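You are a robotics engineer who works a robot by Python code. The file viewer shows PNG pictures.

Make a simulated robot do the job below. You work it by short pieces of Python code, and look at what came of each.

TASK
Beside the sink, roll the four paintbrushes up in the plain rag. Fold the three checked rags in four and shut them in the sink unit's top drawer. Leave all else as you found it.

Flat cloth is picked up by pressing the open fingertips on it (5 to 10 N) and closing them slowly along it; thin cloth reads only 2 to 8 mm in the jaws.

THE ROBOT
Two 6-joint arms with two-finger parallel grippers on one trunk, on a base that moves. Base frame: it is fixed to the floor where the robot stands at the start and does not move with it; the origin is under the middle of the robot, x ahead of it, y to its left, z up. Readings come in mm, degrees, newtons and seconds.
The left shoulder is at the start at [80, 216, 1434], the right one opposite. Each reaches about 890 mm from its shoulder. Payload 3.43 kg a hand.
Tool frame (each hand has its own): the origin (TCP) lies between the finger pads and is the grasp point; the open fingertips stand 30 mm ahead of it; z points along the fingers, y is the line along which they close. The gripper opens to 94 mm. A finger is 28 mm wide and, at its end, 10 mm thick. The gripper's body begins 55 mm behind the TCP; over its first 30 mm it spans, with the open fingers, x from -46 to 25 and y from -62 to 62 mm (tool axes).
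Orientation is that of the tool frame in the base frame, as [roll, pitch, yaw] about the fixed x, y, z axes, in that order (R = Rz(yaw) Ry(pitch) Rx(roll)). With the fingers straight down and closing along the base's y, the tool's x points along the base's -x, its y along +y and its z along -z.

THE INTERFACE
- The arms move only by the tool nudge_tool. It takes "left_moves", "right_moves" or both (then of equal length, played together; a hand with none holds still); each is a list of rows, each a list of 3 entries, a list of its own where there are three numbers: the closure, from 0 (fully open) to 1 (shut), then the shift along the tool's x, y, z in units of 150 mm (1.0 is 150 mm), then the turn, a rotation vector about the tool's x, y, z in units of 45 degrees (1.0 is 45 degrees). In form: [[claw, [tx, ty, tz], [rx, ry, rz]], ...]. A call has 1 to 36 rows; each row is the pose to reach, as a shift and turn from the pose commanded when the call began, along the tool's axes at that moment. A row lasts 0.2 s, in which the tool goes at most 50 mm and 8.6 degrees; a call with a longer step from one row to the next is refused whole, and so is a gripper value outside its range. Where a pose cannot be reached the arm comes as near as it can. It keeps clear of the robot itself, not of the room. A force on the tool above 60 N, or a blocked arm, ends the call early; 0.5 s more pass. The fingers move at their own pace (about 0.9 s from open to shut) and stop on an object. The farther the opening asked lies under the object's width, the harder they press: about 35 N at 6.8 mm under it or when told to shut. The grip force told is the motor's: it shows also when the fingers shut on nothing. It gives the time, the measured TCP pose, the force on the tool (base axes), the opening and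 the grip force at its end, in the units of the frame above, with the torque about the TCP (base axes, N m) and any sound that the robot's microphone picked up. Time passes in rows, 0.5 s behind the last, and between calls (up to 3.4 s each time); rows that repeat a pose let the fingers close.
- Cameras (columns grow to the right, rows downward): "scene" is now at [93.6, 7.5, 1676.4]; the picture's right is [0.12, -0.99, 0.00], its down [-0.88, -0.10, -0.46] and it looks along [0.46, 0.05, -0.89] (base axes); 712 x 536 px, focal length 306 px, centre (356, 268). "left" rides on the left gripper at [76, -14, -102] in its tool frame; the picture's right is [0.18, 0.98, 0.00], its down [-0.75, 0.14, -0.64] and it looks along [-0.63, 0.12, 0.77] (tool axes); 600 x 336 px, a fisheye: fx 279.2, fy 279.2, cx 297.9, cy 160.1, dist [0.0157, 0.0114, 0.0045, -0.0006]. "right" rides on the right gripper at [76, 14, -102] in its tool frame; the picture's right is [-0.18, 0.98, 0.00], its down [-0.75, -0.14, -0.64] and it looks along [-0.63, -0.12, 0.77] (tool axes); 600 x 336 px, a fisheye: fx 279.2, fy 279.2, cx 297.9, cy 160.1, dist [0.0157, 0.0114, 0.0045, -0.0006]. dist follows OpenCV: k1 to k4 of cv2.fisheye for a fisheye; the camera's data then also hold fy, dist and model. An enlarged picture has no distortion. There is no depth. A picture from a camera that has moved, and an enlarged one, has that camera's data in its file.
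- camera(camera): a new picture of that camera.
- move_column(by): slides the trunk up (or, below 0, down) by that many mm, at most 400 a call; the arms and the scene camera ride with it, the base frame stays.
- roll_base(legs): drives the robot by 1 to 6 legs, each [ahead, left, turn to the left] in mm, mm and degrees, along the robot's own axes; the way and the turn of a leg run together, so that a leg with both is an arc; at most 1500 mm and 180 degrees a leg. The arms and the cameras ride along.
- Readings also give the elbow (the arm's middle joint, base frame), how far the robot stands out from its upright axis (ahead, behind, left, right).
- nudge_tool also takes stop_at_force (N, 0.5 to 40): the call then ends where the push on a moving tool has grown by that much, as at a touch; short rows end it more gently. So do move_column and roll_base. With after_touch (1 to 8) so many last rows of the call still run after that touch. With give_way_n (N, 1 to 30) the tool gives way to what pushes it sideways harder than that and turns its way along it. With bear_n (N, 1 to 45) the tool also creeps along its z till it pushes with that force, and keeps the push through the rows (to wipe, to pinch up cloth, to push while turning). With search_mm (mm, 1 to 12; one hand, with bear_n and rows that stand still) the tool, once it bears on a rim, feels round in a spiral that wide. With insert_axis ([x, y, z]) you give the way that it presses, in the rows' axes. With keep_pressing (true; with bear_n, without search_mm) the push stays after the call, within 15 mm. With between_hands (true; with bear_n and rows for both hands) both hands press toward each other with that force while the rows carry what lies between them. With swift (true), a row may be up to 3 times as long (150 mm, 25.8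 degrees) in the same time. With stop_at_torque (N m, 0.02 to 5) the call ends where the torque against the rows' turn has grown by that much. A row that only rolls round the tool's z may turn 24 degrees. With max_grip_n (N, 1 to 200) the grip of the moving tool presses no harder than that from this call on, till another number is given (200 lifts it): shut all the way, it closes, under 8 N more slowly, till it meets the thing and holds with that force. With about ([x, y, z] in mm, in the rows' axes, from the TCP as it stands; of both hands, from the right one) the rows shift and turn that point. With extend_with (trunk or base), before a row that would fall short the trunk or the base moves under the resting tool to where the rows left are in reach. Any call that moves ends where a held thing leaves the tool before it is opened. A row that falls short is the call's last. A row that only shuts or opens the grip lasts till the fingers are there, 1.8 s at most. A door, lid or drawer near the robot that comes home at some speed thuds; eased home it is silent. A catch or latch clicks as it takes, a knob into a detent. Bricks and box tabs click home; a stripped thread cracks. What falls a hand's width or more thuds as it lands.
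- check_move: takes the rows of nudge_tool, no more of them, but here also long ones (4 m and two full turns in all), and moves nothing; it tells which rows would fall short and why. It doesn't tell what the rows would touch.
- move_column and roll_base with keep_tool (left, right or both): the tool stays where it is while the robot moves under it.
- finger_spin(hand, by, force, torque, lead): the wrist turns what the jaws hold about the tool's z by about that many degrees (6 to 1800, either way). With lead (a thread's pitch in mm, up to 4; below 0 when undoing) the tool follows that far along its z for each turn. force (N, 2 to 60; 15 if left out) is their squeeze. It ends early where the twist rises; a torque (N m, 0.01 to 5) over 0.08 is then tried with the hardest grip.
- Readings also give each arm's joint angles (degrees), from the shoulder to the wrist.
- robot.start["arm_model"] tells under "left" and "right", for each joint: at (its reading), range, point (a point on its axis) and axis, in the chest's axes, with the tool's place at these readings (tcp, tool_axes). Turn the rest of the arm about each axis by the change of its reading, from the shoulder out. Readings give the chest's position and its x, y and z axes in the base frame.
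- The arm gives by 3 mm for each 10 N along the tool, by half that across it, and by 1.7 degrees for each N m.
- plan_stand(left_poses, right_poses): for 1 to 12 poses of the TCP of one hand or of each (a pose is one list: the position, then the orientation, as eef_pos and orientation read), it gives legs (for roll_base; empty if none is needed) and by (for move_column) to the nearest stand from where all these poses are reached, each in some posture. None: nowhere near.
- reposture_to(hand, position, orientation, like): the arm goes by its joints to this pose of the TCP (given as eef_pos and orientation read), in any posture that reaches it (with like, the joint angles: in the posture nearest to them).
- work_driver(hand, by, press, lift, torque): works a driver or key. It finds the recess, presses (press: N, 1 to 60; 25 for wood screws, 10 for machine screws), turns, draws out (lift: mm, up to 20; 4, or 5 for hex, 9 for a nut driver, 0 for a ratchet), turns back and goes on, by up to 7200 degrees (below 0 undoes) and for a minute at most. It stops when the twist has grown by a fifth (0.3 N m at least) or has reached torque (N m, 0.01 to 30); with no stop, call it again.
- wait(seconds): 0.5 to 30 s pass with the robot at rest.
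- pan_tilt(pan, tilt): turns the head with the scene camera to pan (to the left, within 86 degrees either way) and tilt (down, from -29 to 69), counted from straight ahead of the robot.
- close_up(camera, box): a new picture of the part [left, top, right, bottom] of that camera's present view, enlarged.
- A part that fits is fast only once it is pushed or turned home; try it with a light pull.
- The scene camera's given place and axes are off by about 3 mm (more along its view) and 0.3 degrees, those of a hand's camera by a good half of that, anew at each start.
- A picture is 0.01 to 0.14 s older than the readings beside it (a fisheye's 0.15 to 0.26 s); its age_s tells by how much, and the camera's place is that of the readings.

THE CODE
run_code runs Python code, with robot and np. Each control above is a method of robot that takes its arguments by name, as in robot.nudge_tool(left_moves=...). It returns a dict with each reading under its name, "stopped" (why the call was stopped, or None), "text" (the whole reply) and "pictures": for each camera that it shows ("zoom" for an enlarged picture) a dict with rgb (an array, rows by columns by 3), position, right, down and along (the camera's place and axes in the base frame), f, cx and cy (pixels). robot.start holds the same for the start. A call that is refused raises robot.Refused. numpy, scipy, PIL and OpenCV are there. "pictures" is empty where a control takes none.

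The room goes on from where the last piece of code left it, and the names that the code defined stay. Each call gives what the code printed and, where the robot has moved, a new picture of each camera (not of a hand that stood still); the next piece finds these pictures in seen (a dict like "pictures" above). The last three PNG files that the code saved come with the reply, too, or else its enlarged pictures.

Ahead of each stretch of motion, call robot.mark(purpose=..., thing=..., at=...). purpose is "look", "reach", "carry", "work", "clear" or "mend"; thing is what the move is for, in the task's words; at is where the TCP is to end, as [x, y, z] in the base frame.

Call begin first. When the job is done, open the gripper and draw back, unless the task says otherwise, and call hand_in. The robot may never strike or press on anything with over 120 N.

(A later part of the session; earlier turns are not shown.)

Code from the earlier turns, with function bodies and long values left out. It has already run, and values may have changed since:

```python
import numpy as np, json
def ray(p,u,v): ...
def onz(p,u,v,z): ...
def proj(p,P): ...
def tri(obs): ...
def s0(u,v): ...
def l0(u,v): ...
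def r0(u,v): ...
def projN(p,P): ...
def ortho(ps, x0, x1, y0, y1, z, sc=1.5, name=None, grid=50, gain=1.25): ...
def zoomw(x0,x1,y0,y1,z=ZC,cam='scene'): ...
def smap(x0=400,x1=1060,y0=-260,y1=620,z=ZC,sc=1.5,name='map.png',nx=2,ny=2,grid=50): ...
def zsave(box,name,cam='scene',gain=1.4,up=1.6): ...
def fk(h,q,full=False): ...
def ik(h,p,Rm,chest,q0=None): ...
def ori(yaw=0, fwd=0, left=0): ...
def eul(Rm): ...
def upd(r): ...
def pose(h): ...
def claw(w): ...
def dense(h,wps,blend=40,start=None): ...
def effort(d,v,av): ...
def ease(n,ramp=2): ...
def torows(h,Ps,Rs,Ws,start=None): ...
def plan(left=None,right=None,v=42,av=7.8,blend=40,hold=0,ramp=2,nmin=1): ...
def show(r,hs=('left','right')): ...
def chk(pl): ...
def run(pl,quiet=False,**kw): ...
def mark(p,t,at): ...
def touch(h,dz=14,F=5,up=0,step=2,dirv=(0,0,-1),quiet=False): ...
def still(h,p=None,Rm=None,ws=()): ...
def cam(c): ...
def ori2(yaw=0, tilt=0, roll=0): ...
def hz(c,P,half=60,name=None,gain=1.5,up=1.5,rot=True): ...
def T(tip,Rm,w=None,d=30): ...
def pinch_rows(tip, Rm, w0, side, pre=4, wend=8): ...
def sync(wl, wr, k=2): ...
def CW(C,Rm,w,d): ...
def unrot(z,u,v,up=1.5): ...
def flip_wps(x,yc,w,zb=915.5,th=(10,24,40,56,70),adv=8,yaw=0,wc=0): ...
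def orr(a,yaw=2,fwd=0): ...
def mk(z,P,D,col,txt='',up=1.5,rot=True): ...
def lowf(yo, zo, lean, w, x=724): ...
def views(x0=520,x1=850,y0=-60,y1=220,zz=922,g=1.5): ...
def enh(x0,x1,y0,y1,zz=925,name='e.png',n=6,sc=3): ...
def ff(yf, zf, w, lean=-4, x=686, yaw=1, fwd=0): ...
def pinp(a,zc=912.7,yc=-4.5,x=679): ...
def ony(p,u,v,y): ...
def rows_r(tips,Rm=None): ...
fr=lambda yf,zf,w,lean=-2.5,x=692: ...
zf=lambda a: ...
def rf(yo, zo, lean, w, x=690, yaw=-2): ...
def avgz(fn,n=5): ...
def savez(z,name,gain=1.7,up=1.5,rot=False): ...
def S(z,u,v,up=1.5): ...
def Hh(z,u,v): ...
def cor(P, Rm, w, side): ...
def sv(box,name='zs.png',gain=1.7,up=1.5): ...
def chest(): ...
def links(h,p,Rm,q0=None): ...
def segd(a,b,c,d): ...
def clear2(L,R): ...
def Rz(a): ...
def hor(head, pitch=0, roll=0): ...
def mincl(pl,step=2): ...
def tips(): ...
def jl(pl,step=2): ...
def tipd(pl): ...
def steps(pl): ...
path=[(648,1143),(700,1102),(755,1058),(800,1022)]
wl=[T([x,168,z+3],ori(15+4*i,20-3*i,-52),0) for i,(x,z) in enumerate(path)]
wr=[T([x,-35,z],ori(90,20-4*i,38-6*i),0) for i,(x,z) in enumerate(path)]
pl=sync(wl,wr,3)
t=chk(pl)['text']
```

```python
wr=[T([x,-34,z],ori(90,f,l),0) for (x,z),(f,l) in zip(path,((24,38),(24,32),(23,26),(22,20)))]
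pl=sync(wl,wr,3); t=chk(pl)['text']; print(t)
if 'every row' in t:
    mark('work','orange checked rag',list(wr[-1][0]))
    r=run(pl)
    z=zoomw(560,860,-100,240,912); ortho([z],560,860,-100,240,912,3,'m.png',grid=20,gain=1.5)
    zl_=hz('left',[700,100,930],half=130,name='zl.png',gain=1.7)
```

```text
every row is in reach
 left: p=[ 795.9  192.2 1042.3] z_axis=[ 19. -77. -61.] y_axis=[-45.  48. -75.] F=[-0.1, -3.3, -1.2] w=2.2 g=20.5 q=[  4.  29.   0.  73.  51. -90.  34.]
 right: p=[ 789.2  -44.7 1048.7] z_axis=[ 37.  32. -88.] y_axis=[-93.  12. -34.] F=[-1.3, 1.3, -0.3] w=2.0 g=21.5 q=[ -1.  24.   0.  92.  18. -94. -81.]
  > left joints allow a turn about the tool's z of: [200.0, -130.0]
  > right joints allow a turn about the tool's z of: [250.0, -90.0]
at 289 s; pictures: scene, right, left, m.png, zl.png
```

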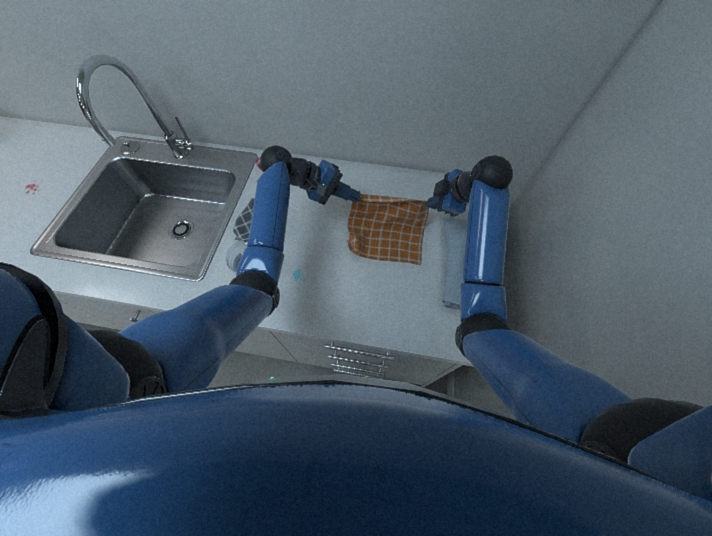

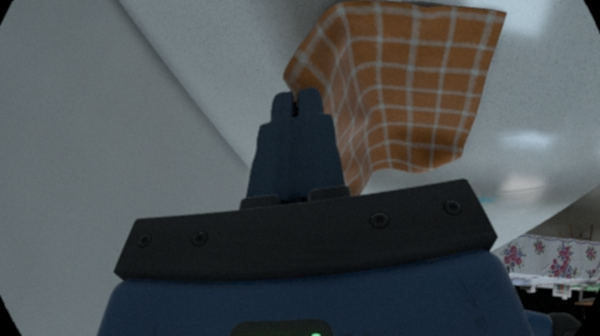

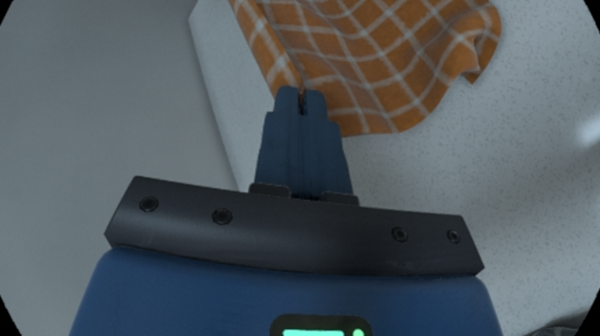

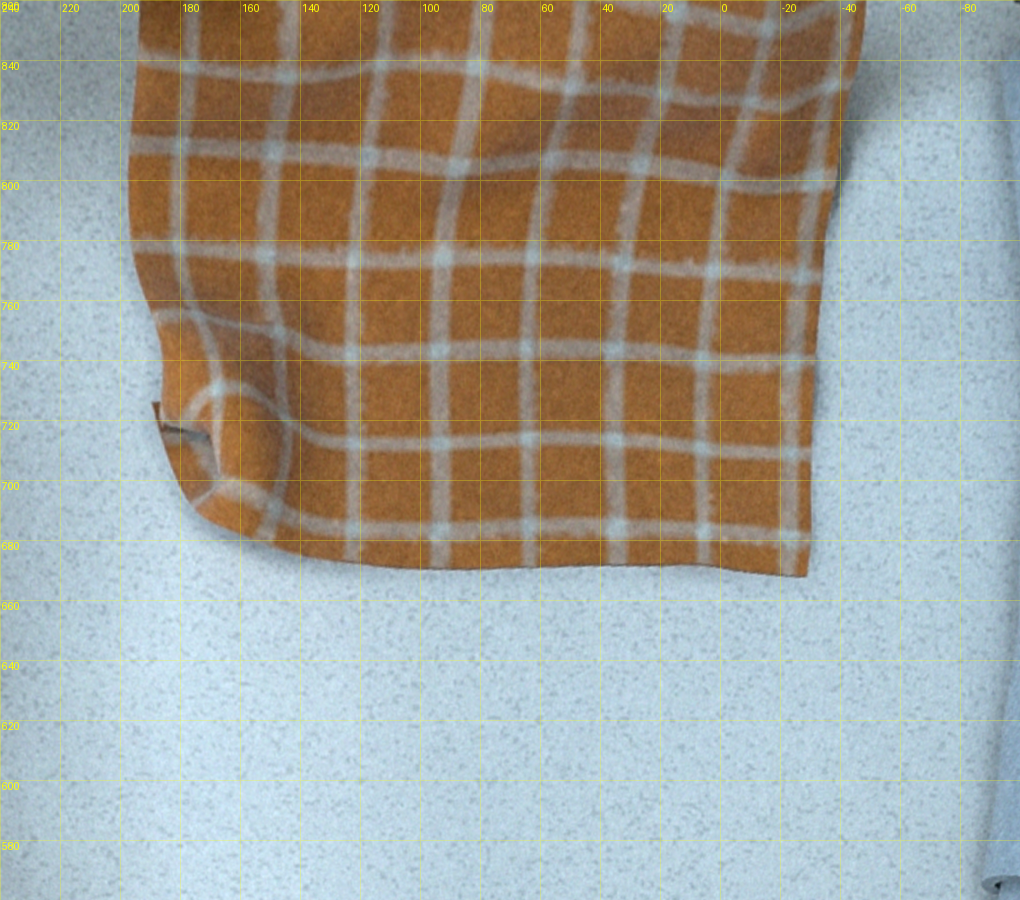

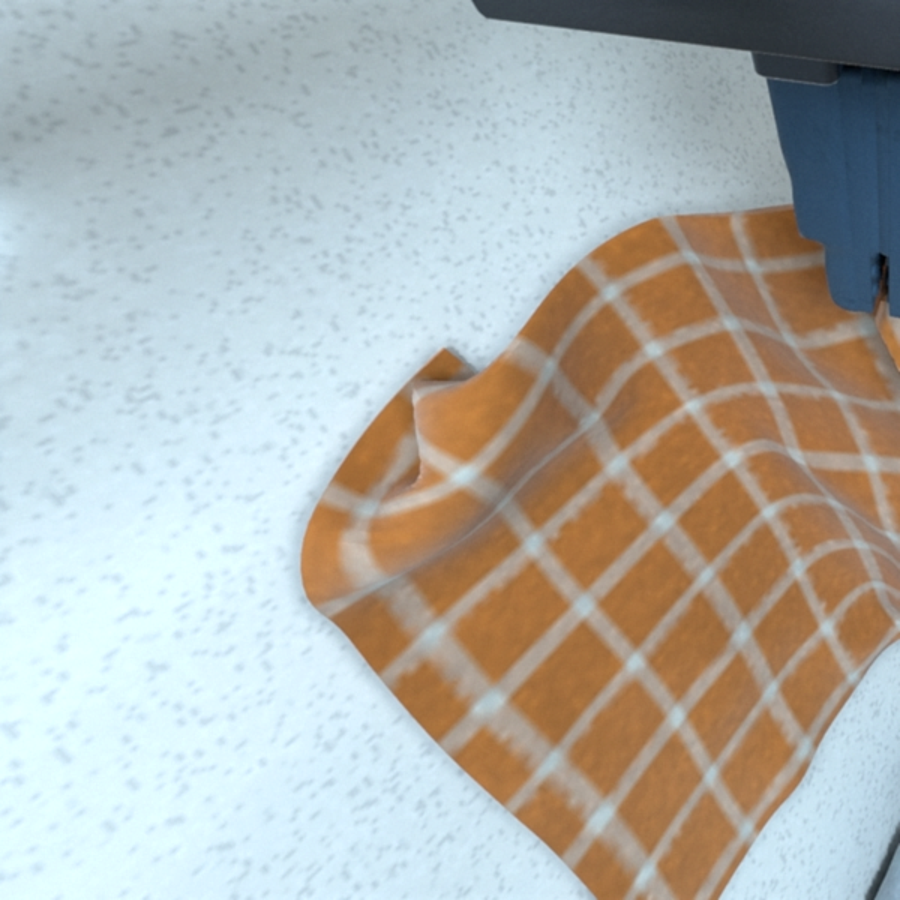

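```python
path=[(775,1060),(745,1095),(718,1120)]
wl=[T([x,169,z+7],ori(25-2*i,12+2*i,-52),0) for i,(x,z) in enumerate(path)]
wr=[T([x,-34,z],ori(90,f,l),0) for (x,z),(f,l) in zip(path,((23,26),(24,31),(24,34)))]
pl=sync(wl,wr,2); steps(pl); t=chk(pl)['text']; print(t)
if 'every row' in t:
    mark('mend','orange checked rag',list(wr[-1][0]))
    r=run(pl)
    z=zoomw(560,860,-100,240,912); ortho([z],560,860,-100,240,912,3,'m.png',grid=20,gain=1.5)
    zl_=hz('left',[690,150,930],half=100,name='zl.png',gain=1.7)
```

```text
left max step 25.3 deg 1.4
right max step 22.7 deg 3.2
every row is in reach
 left: p=[ 707.7  191.4 1145.2] z_axis=[ 28. -76. -59.] y_axis=[-34.  49. -80.] F=[-0.4, -4.3, 0.0] w=2.4 g=20.7 q=[   4.   18.    0.  110.   52. -101.   48.]
 right: p=[ 703.3  -49.2 1142.9] z_axis=[ 41.  51. -76.] y_axis=[-91.  23. -34.] F=[0.2, 3.6, -1.8] w=2.0 g=20.8 q=[   5.   17.    0.  118.   35. -106.  -69.]
  > left joints allow a turn about the tool's z of: [220.0, -120.0]
  > right joints allow a turn about the tool's z of: [240.0, -100.0]
at 291 s; pictures: scene, right, left, m.png, zl.png
```

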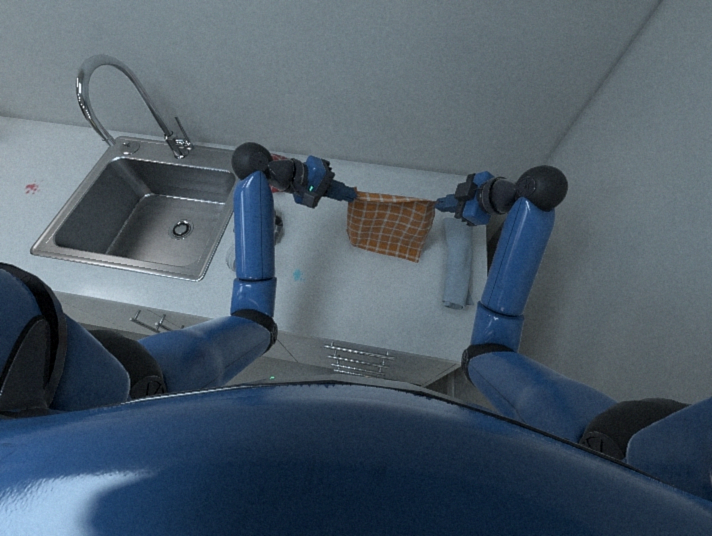

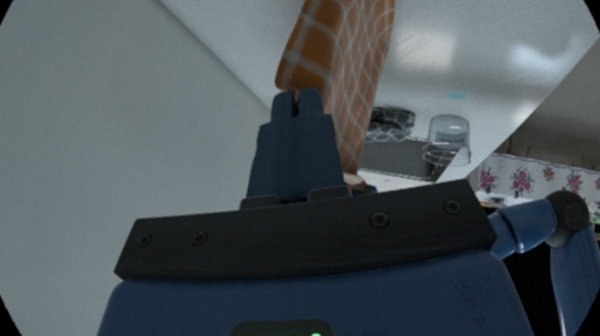

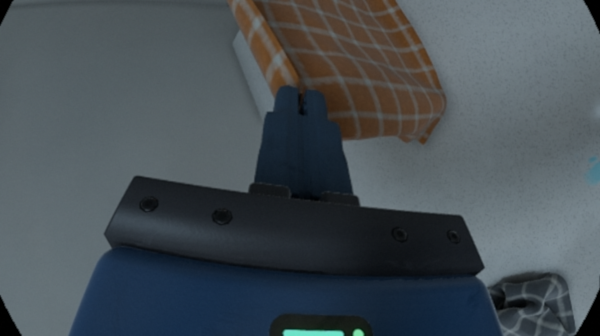

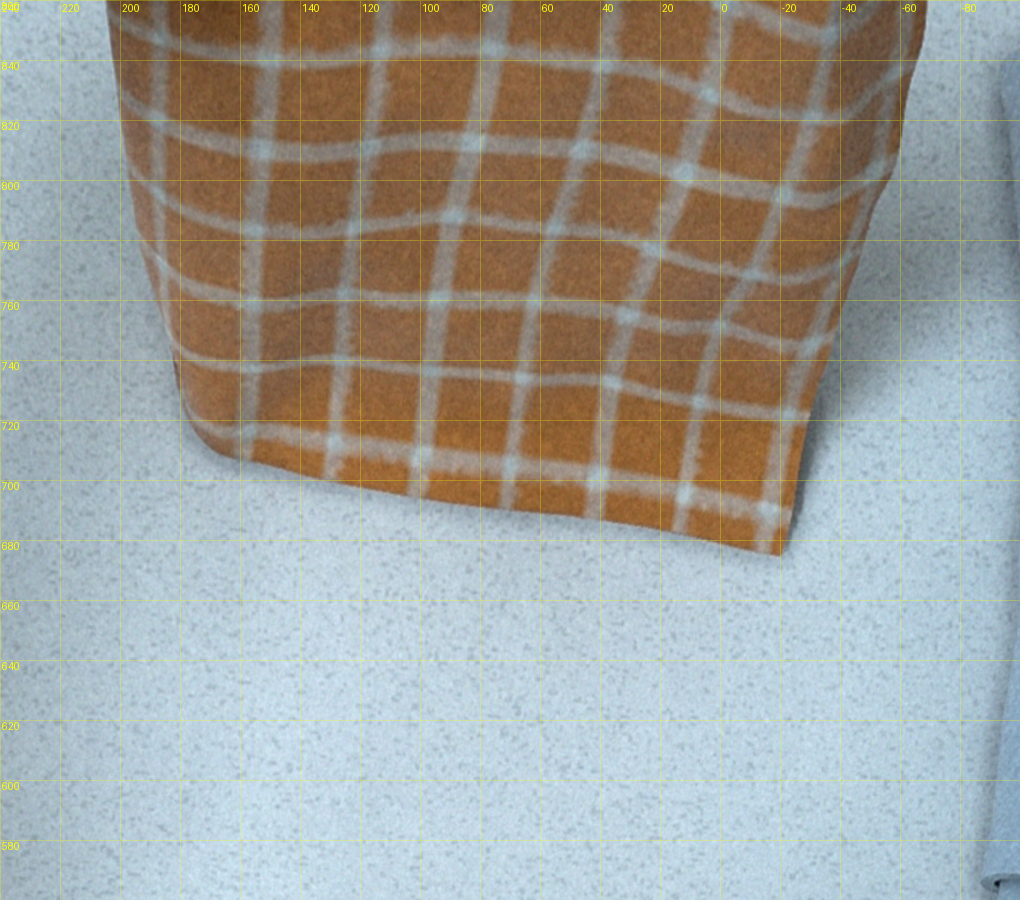

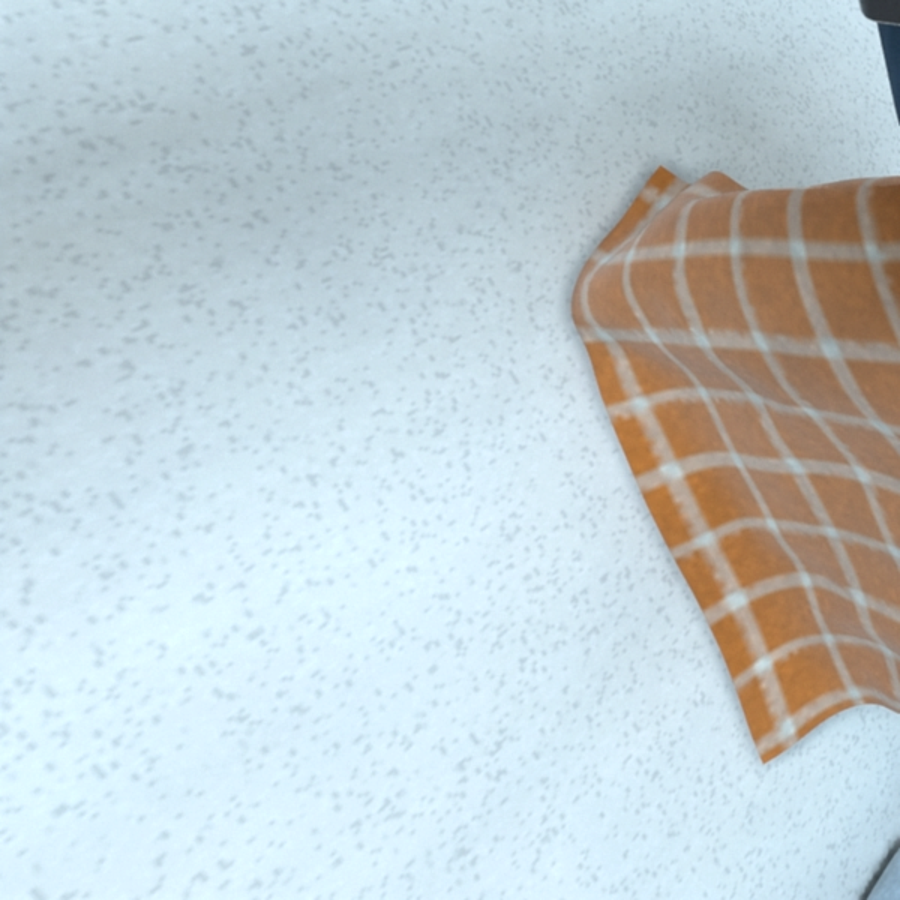

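```python
path=[(745,1152),(772,1152),(752,1132),(700,1098),(645,1058),(592,1020)]
oL=[ori(28,14,-52),ori(36,12,-52),ori(42,13,-51),ori(46,15,-50),ori(48,17,-49),ori(50,19,-48)]
oR=[ori(90,25,34),ori(90,25,32),ori(90,25,30),ori(90,25,27),ori(90,25,24),ori(90,25,20)]
wl=[T([x,174,z+3],o,0) for (x,z),o in zip(path,oL)]
wr=[T([x,-28,z],o,0) for (x,z),o in zip(path,oR)]
pl=sync(wl,wr,3); steps(pl); print(tipd(pl)); t=chk(pl)['text']; print(t)
if 'every row' in t:
    mark('mend','orange checked rag',list(wr[-1][0]))
    r=run(pl)
    z=zoomw(520,820,-100,240,912); ortho([z],520,820,-100,240,912,3,'m.png',grid=20,gain=1.5)
    zl_=hz('left',[690,150,920],half=120,name='zl.png',gain=1.7)
    zr_=hz('right',[680,50,920],half=120,name='zr.png',gain=1.7)
```

```text
left max step 23.2 deg 2.8
right max step 22.8 deg 1.4
[202. 202. 202. 202. 202. 202. 202. 202. 202. 202. 202. 202. 202. 202.
 202. 202. 202. 202.]
every row is in reach
 left: p=[ 581.5  195.7 1042.1] z_axis=[ 32. -71. -63.] y_axis=[-72.  25. -65.] F=[-1.1, -3.1, -0.7] w=2.4 g=20.8 q=[  5.  -8.   0. 123.  47. -92.  65.]
 right: p=[ 578.3  -37.3 1046.3] z_axis=[ 42.  31. -85.] y_axis=[-91.  15. -40.] F=[0.6, 2.0, 0.0] w=2.0 g=21.2 q=[ -3.  -9.   0. 134.  17. -97. -76.]
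  > left joints allow a turn about the tool's z of: [230.0, -100.0]
  > right joints allow a turn about the tool's z of: [240.0, -90.0]
at 296 s; pictures: scene, right, left, m.png, zl.png, zr.png
```

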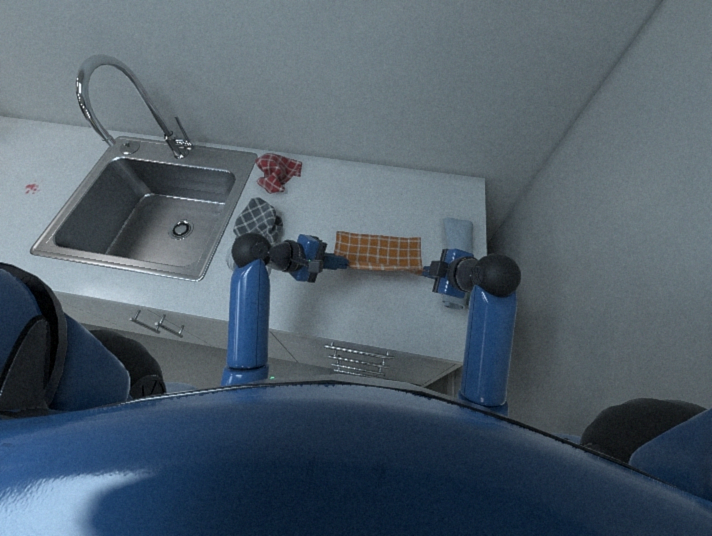

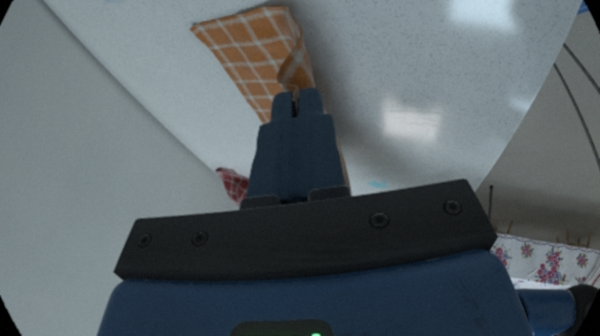

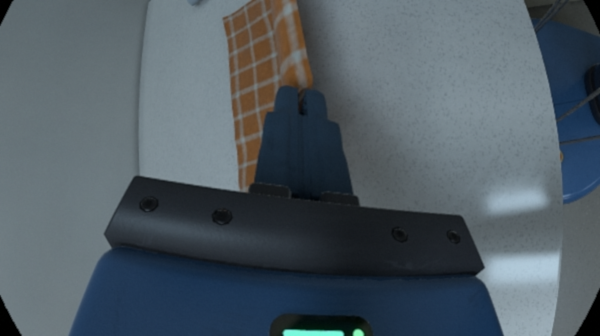

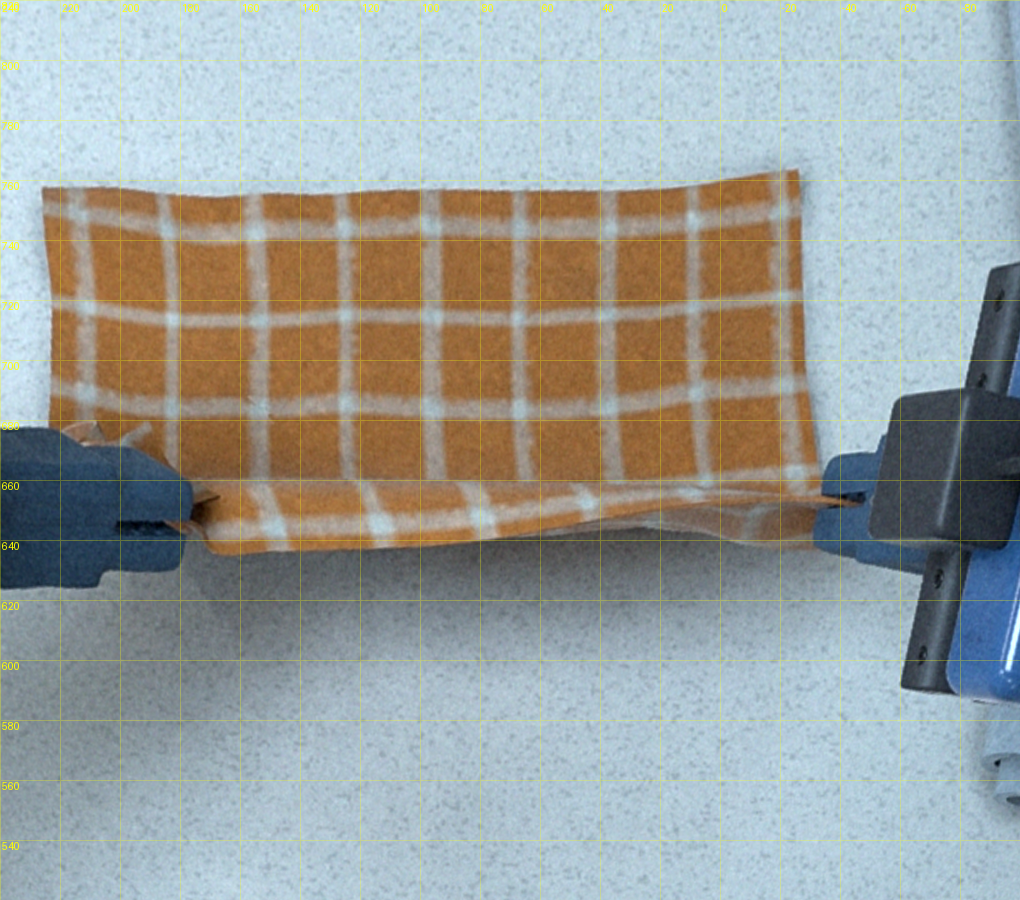

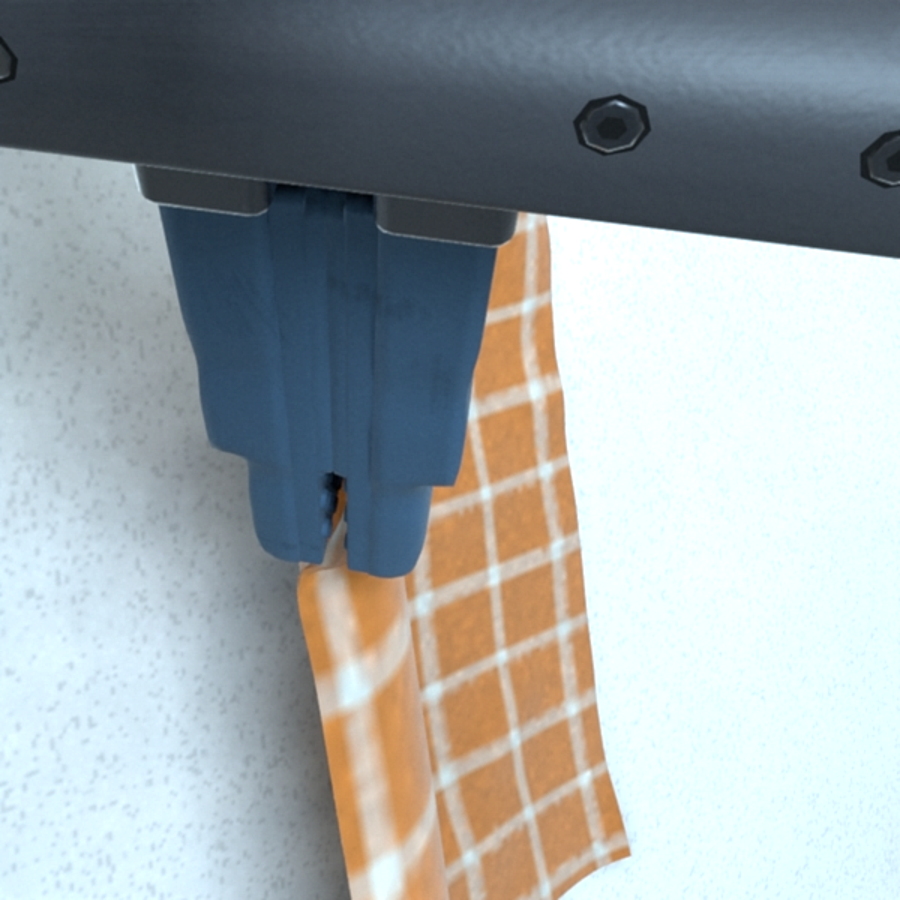

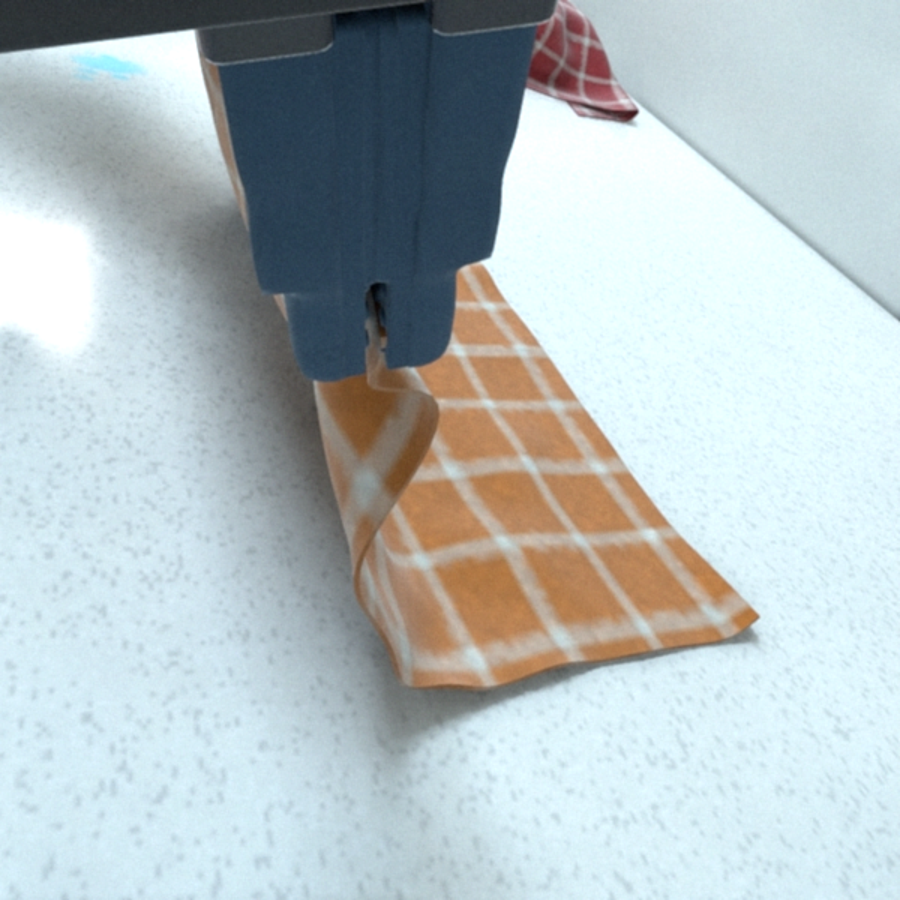

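```python
path=[(615,1022),(650,1016),(688,990),(720,955),(740,923)]
oL=[ori(58,15,-46),ori(68,10,-43),ori(77,4,-40),ori(85,-2,-37),ori(90,-7,-35)]
oR=[ori(90,21,19),ori(90,15,17),ori(90,8,15),ori(90,0,12),ori(90,-8,10)]
wl=[T([x,y,z+2],o,0) for (x,z),o,y in zip(path,oL,(178,183,186,188,188))]
wr=[T([x+1,y,z-1-(3 if z<930 else 0)],o,0) for (x,z),o,y in zip(path,oR,(-24,-19,-16,-14,-14))]
pl=sync(wl,wr,2); steps(pl); print(tipd(pl)); t=chk(pl)['text']; print(t)
if 'every row' in t:
    mark('work','orange checked rag',list(wr[-1][0]))
    r=run(pl)
    z=zoomw(560,860,-100,260,914); ortho([z],560,860,-100,260,914,2.8,'m.png',grid=20,gain=1.5)
    zl_=hz('left',[735,190,915],half=110,name='zl.png',gain=1.7)
    zr_=hz('right',[735,-10,915],half=110,name='zr.png',gain=1.7)
```

```text
left max step 24.4 deg 5.5
right max step 24.9 deg 4.3
[202. 202. 202. 202. 202. 202. 202. 202. 202. 202.]
every row is in reach
 left: p=[744.6 205.8 949. ] z_axis=[-13. -57. -81.] y_axis=[-99.   6.  11.] F=[-0.9, -4.0, 2.7] w=2.4 g=20.6 q=[  1.  32.   0.  60.  35. -99.  91.]
 right: p=[747.1 -20.1 948. ] z_axis=[-14.  17. -98.] y_axis=[-99.  -2.  14.] F=[-1.6, 3.7, 2.6] w=2.0 g=21.2 q=[  -6.   33.    0.   63.   11. -103.  -82.]
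  > left joints allow a turn about the tool's z of: [260.0, -80.0]
  > right joints allow a turn about the tool's z of: [250.0, -90.0]
at 298 s; pictures: scene, right, left, m.png, zl.png, zr.png
```

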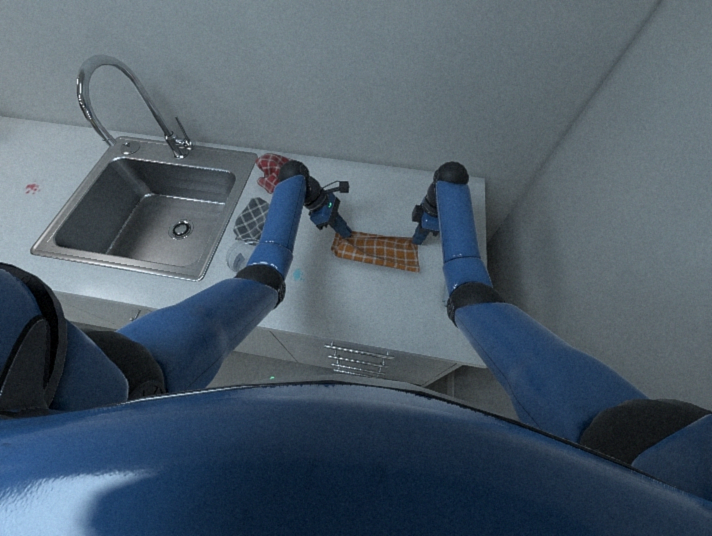

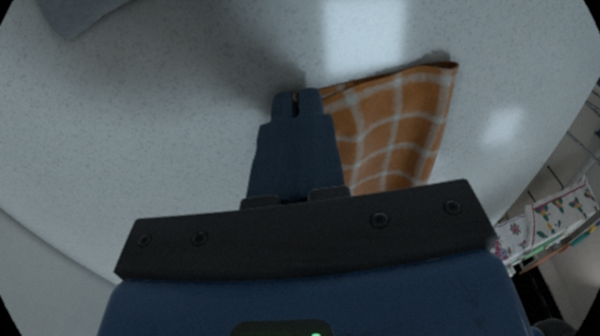

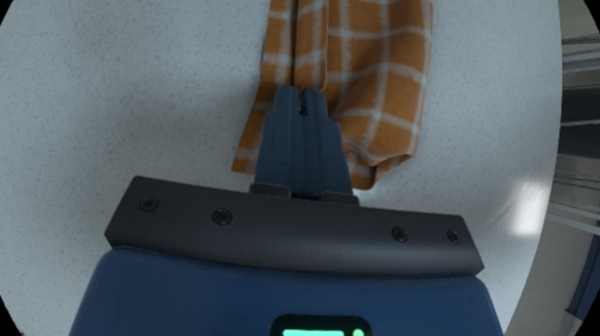

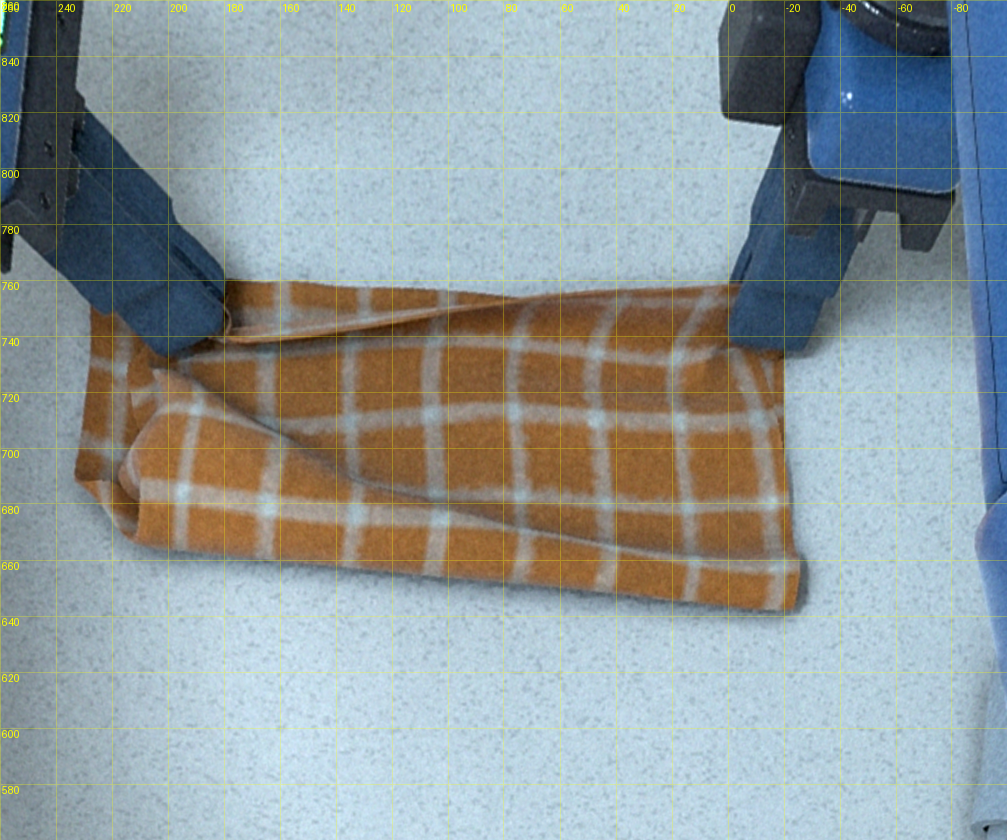

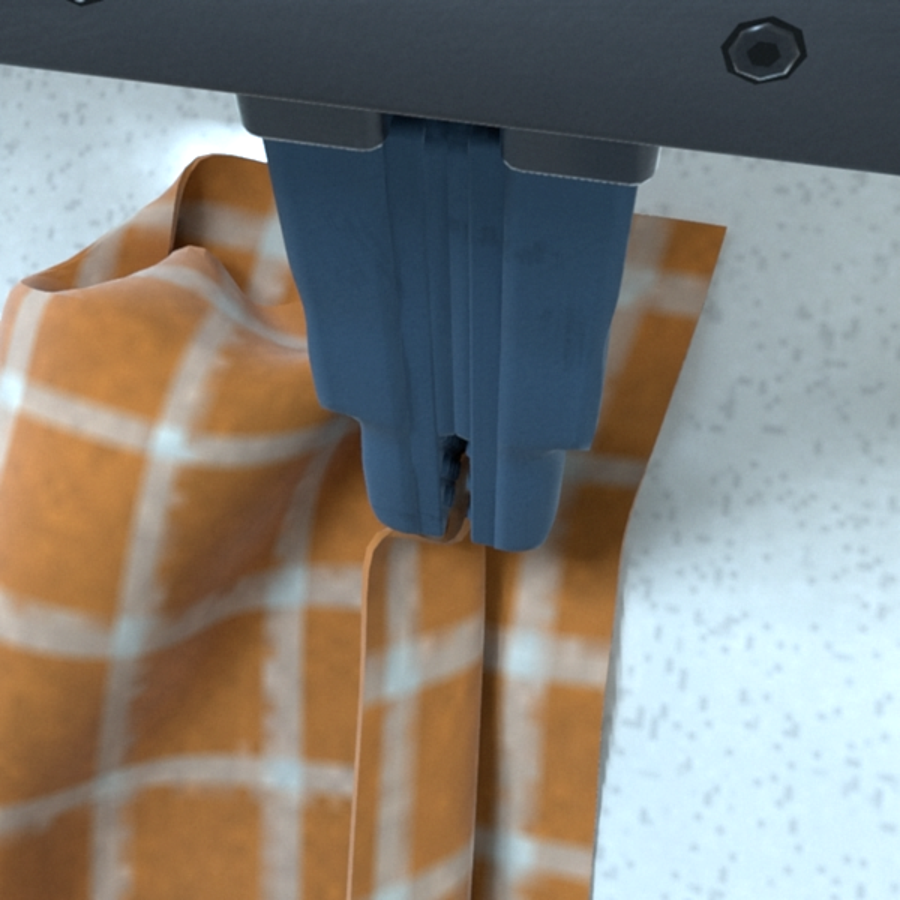

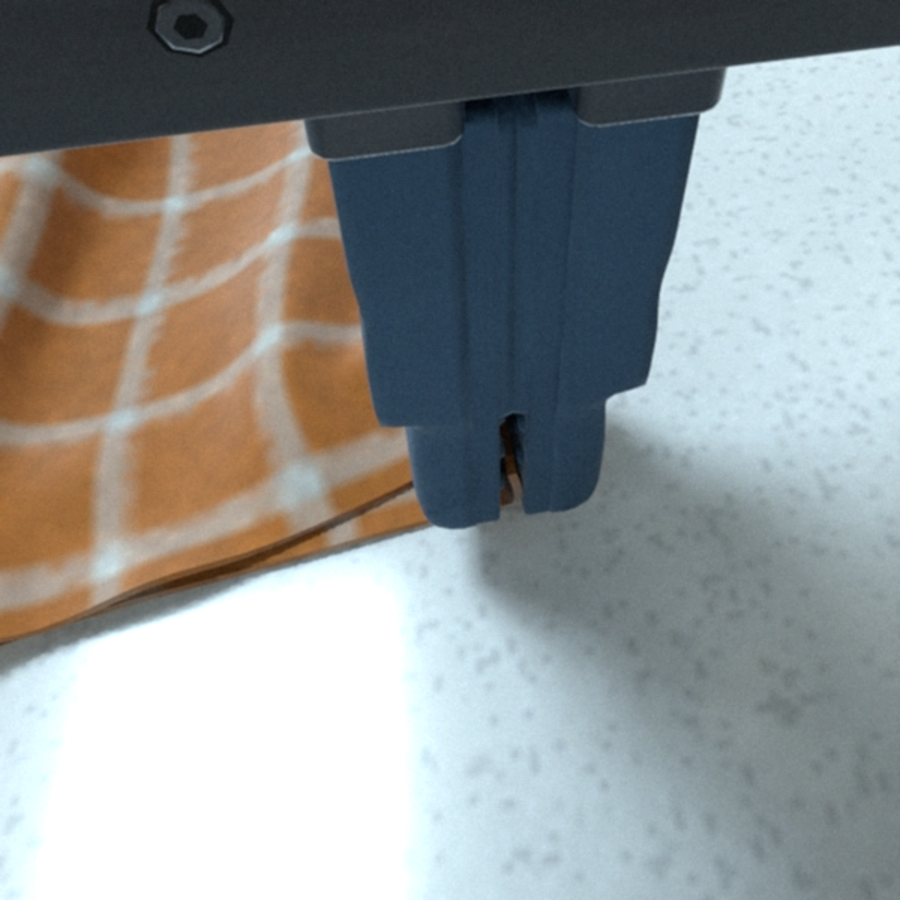

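```python
Rl=pose('left')[1]; Rr=pose('right')[1]
wl=[T([741,188,925],Rl,0),T([745,189,926],Rl,14),T([750,191,927],Rl,22),T([753,196,935],Rl,26),T([752,208,955],ori(84,-2,-33),28),T([748,222,980],ori(76,4,-30),30)]
wr=[T([741,-14,919],Rr,0),T([747,-14,920],Rr,14),T([752,-14,921],Rr,22),T([756,-15,931],Rr,26),T([756,-22,952],ori(90,0,14),28),T([750,-35,980],ori(90,8,20),30)]
pl=sync(wl,wr,2); steps(pl); t=chk(pl)['text']; print(t)
if 'every row' in t:
    mark('clear','orange checked rag',list(wr[-1][0]))
    r=run(pl)
    z=zoomw(560,860,-100,260,914); ortho([z],560,860,-100,260,914,2.8,'m.png',grid=20,gain=1.5)
    zl_=hz('left',[700,150,915],half=130,name='zl.png',gain=1.7)
    zr_=hz('right',[700,50,915],half=130,name='zr.png',gain=1.7)
```

```text
left max step 14.8 deg 5.2
right max step 16.4 deg 5.0
every row is in reach
 left: p=[ 745.3  238.  1005. ] z_axis=[  7. -50. -86.] y_axis=[-97.  17. -18.] F=[-0.6, -0.5, -0.4] w=29.8 g=0.1 q=[   3.   25.    0.   83.   31. -103.   82.]
 right: p=[ 745.2  -45.1 1007.5] z_axis=[ 14.  34. -93.] y_axis=[-99.   5. -13.] F=[-1.5, 0.7, -0.2] w=30.0 g=0.1 q=[  -0.   23.    0.   88.   20. -102.  -82.]
  > left joints allow a turn about the tool's z of: [250.0, -90.0]
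  > right joints allow a turn about the tool's z of: [250.0, -90.0]
at 302 s; pictures: scene, right, left, m.png, zl.png, zr.png
```

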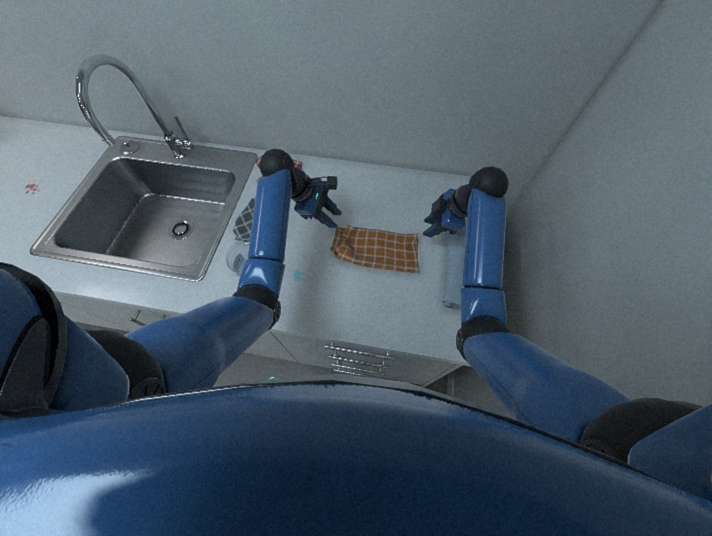

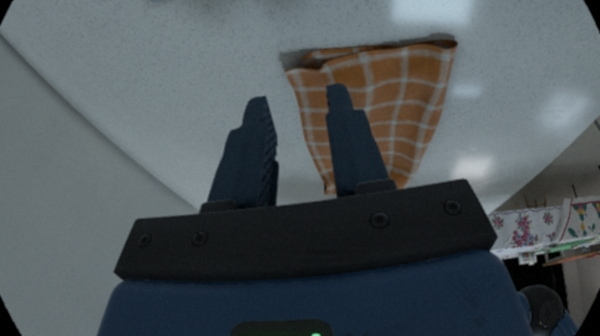

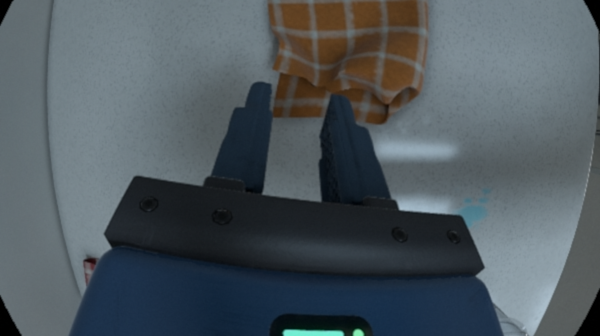

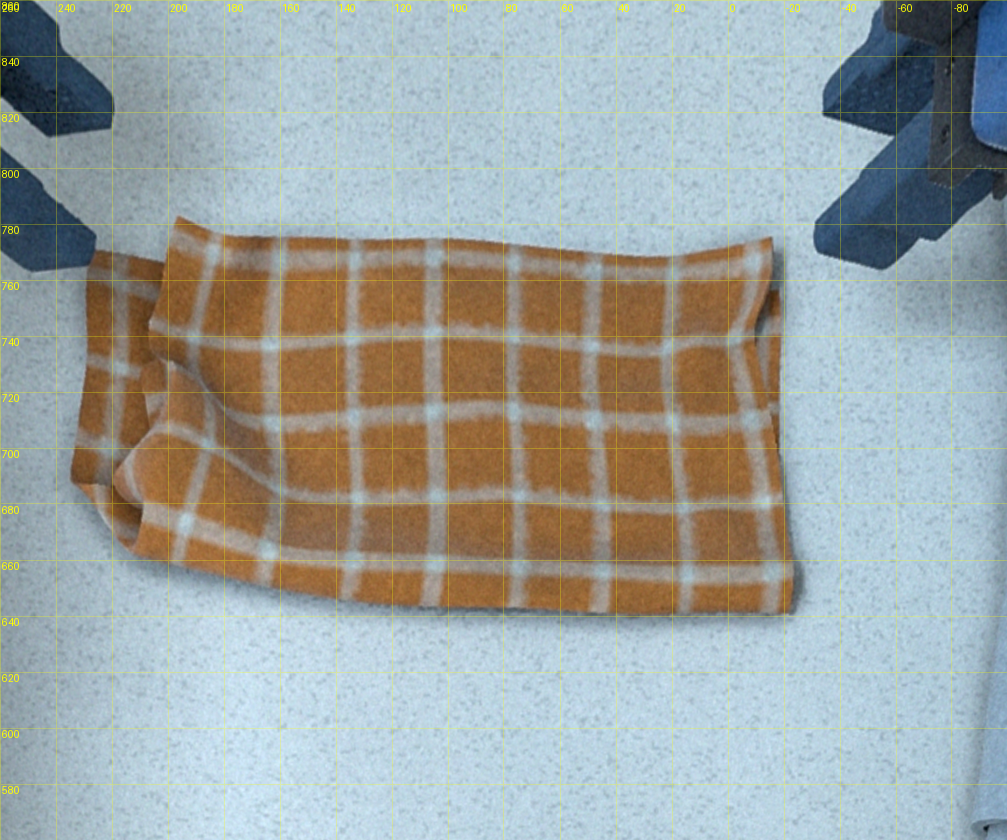

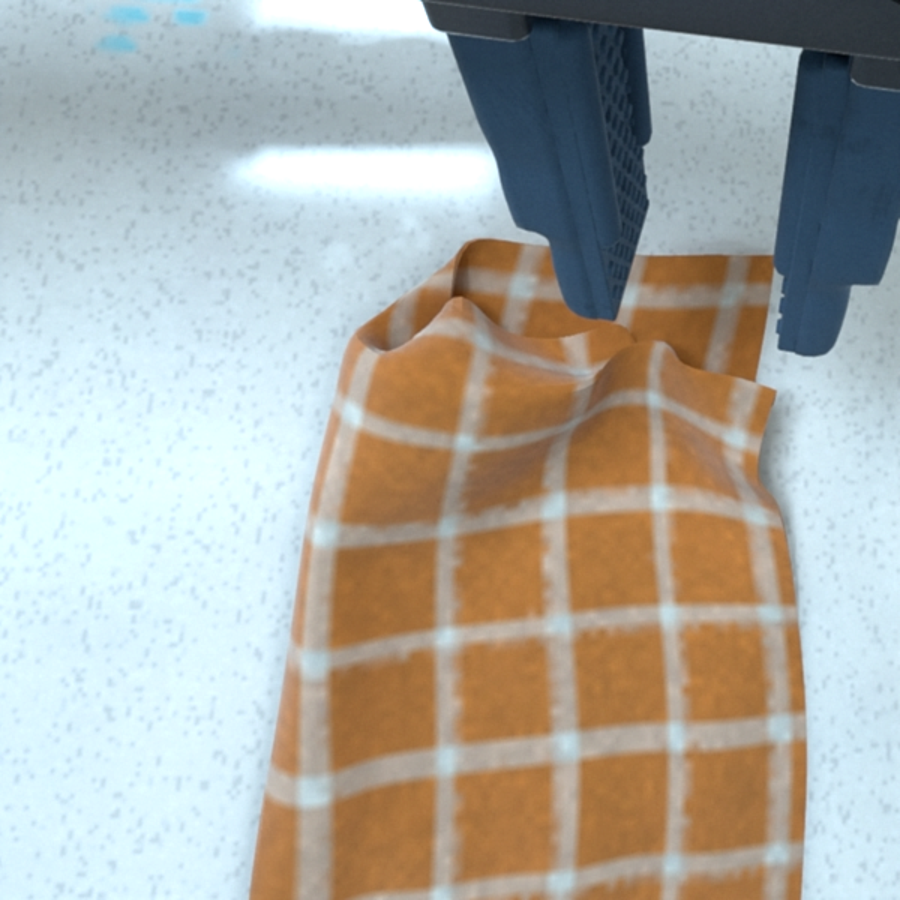

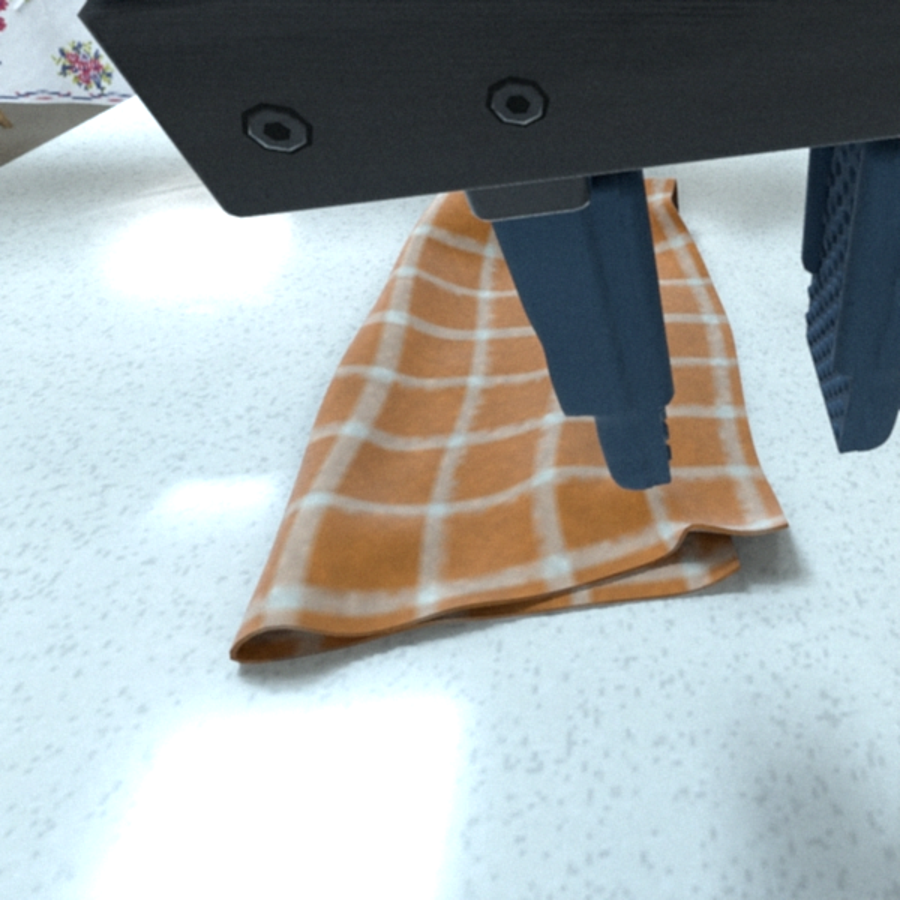

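```python
def hmap(c,x0,x1,y0,y1,z,name,sc=4,gain=1.6,half=None):
    P=[(x0+x1)/2,(y0+y1)/2,z]; p=cam(c)
    pts=np.array([proj(p,[x,y,z]) for x in(x0,x1) for y in(y0,y1)]); a=np.maximum(pts.min(0),0); b=np.minimum(pts.max(0),[599,335])
    zz=robot.close_up(camera=c,box=[int(a[0]),int(a[1]),int(b[0]),int(b[1])])['pictures']['zoom']
    ortho([p,zz],x0,x1,y0,y1,z,sc,name,grid=20,gain=gain); return zz
hmap('left',630,810,90,260,913,'ml.png',sc=5)
zl_=hz('left',[765,180,915],half=45,name='zl.png',gain=1.8)
zr_=hz('right',[768,150,915],half=35,name='zr.png',gain=1.8)
```

```text
at 302 s; pictures: ml.png, zl.png, zr.png
```

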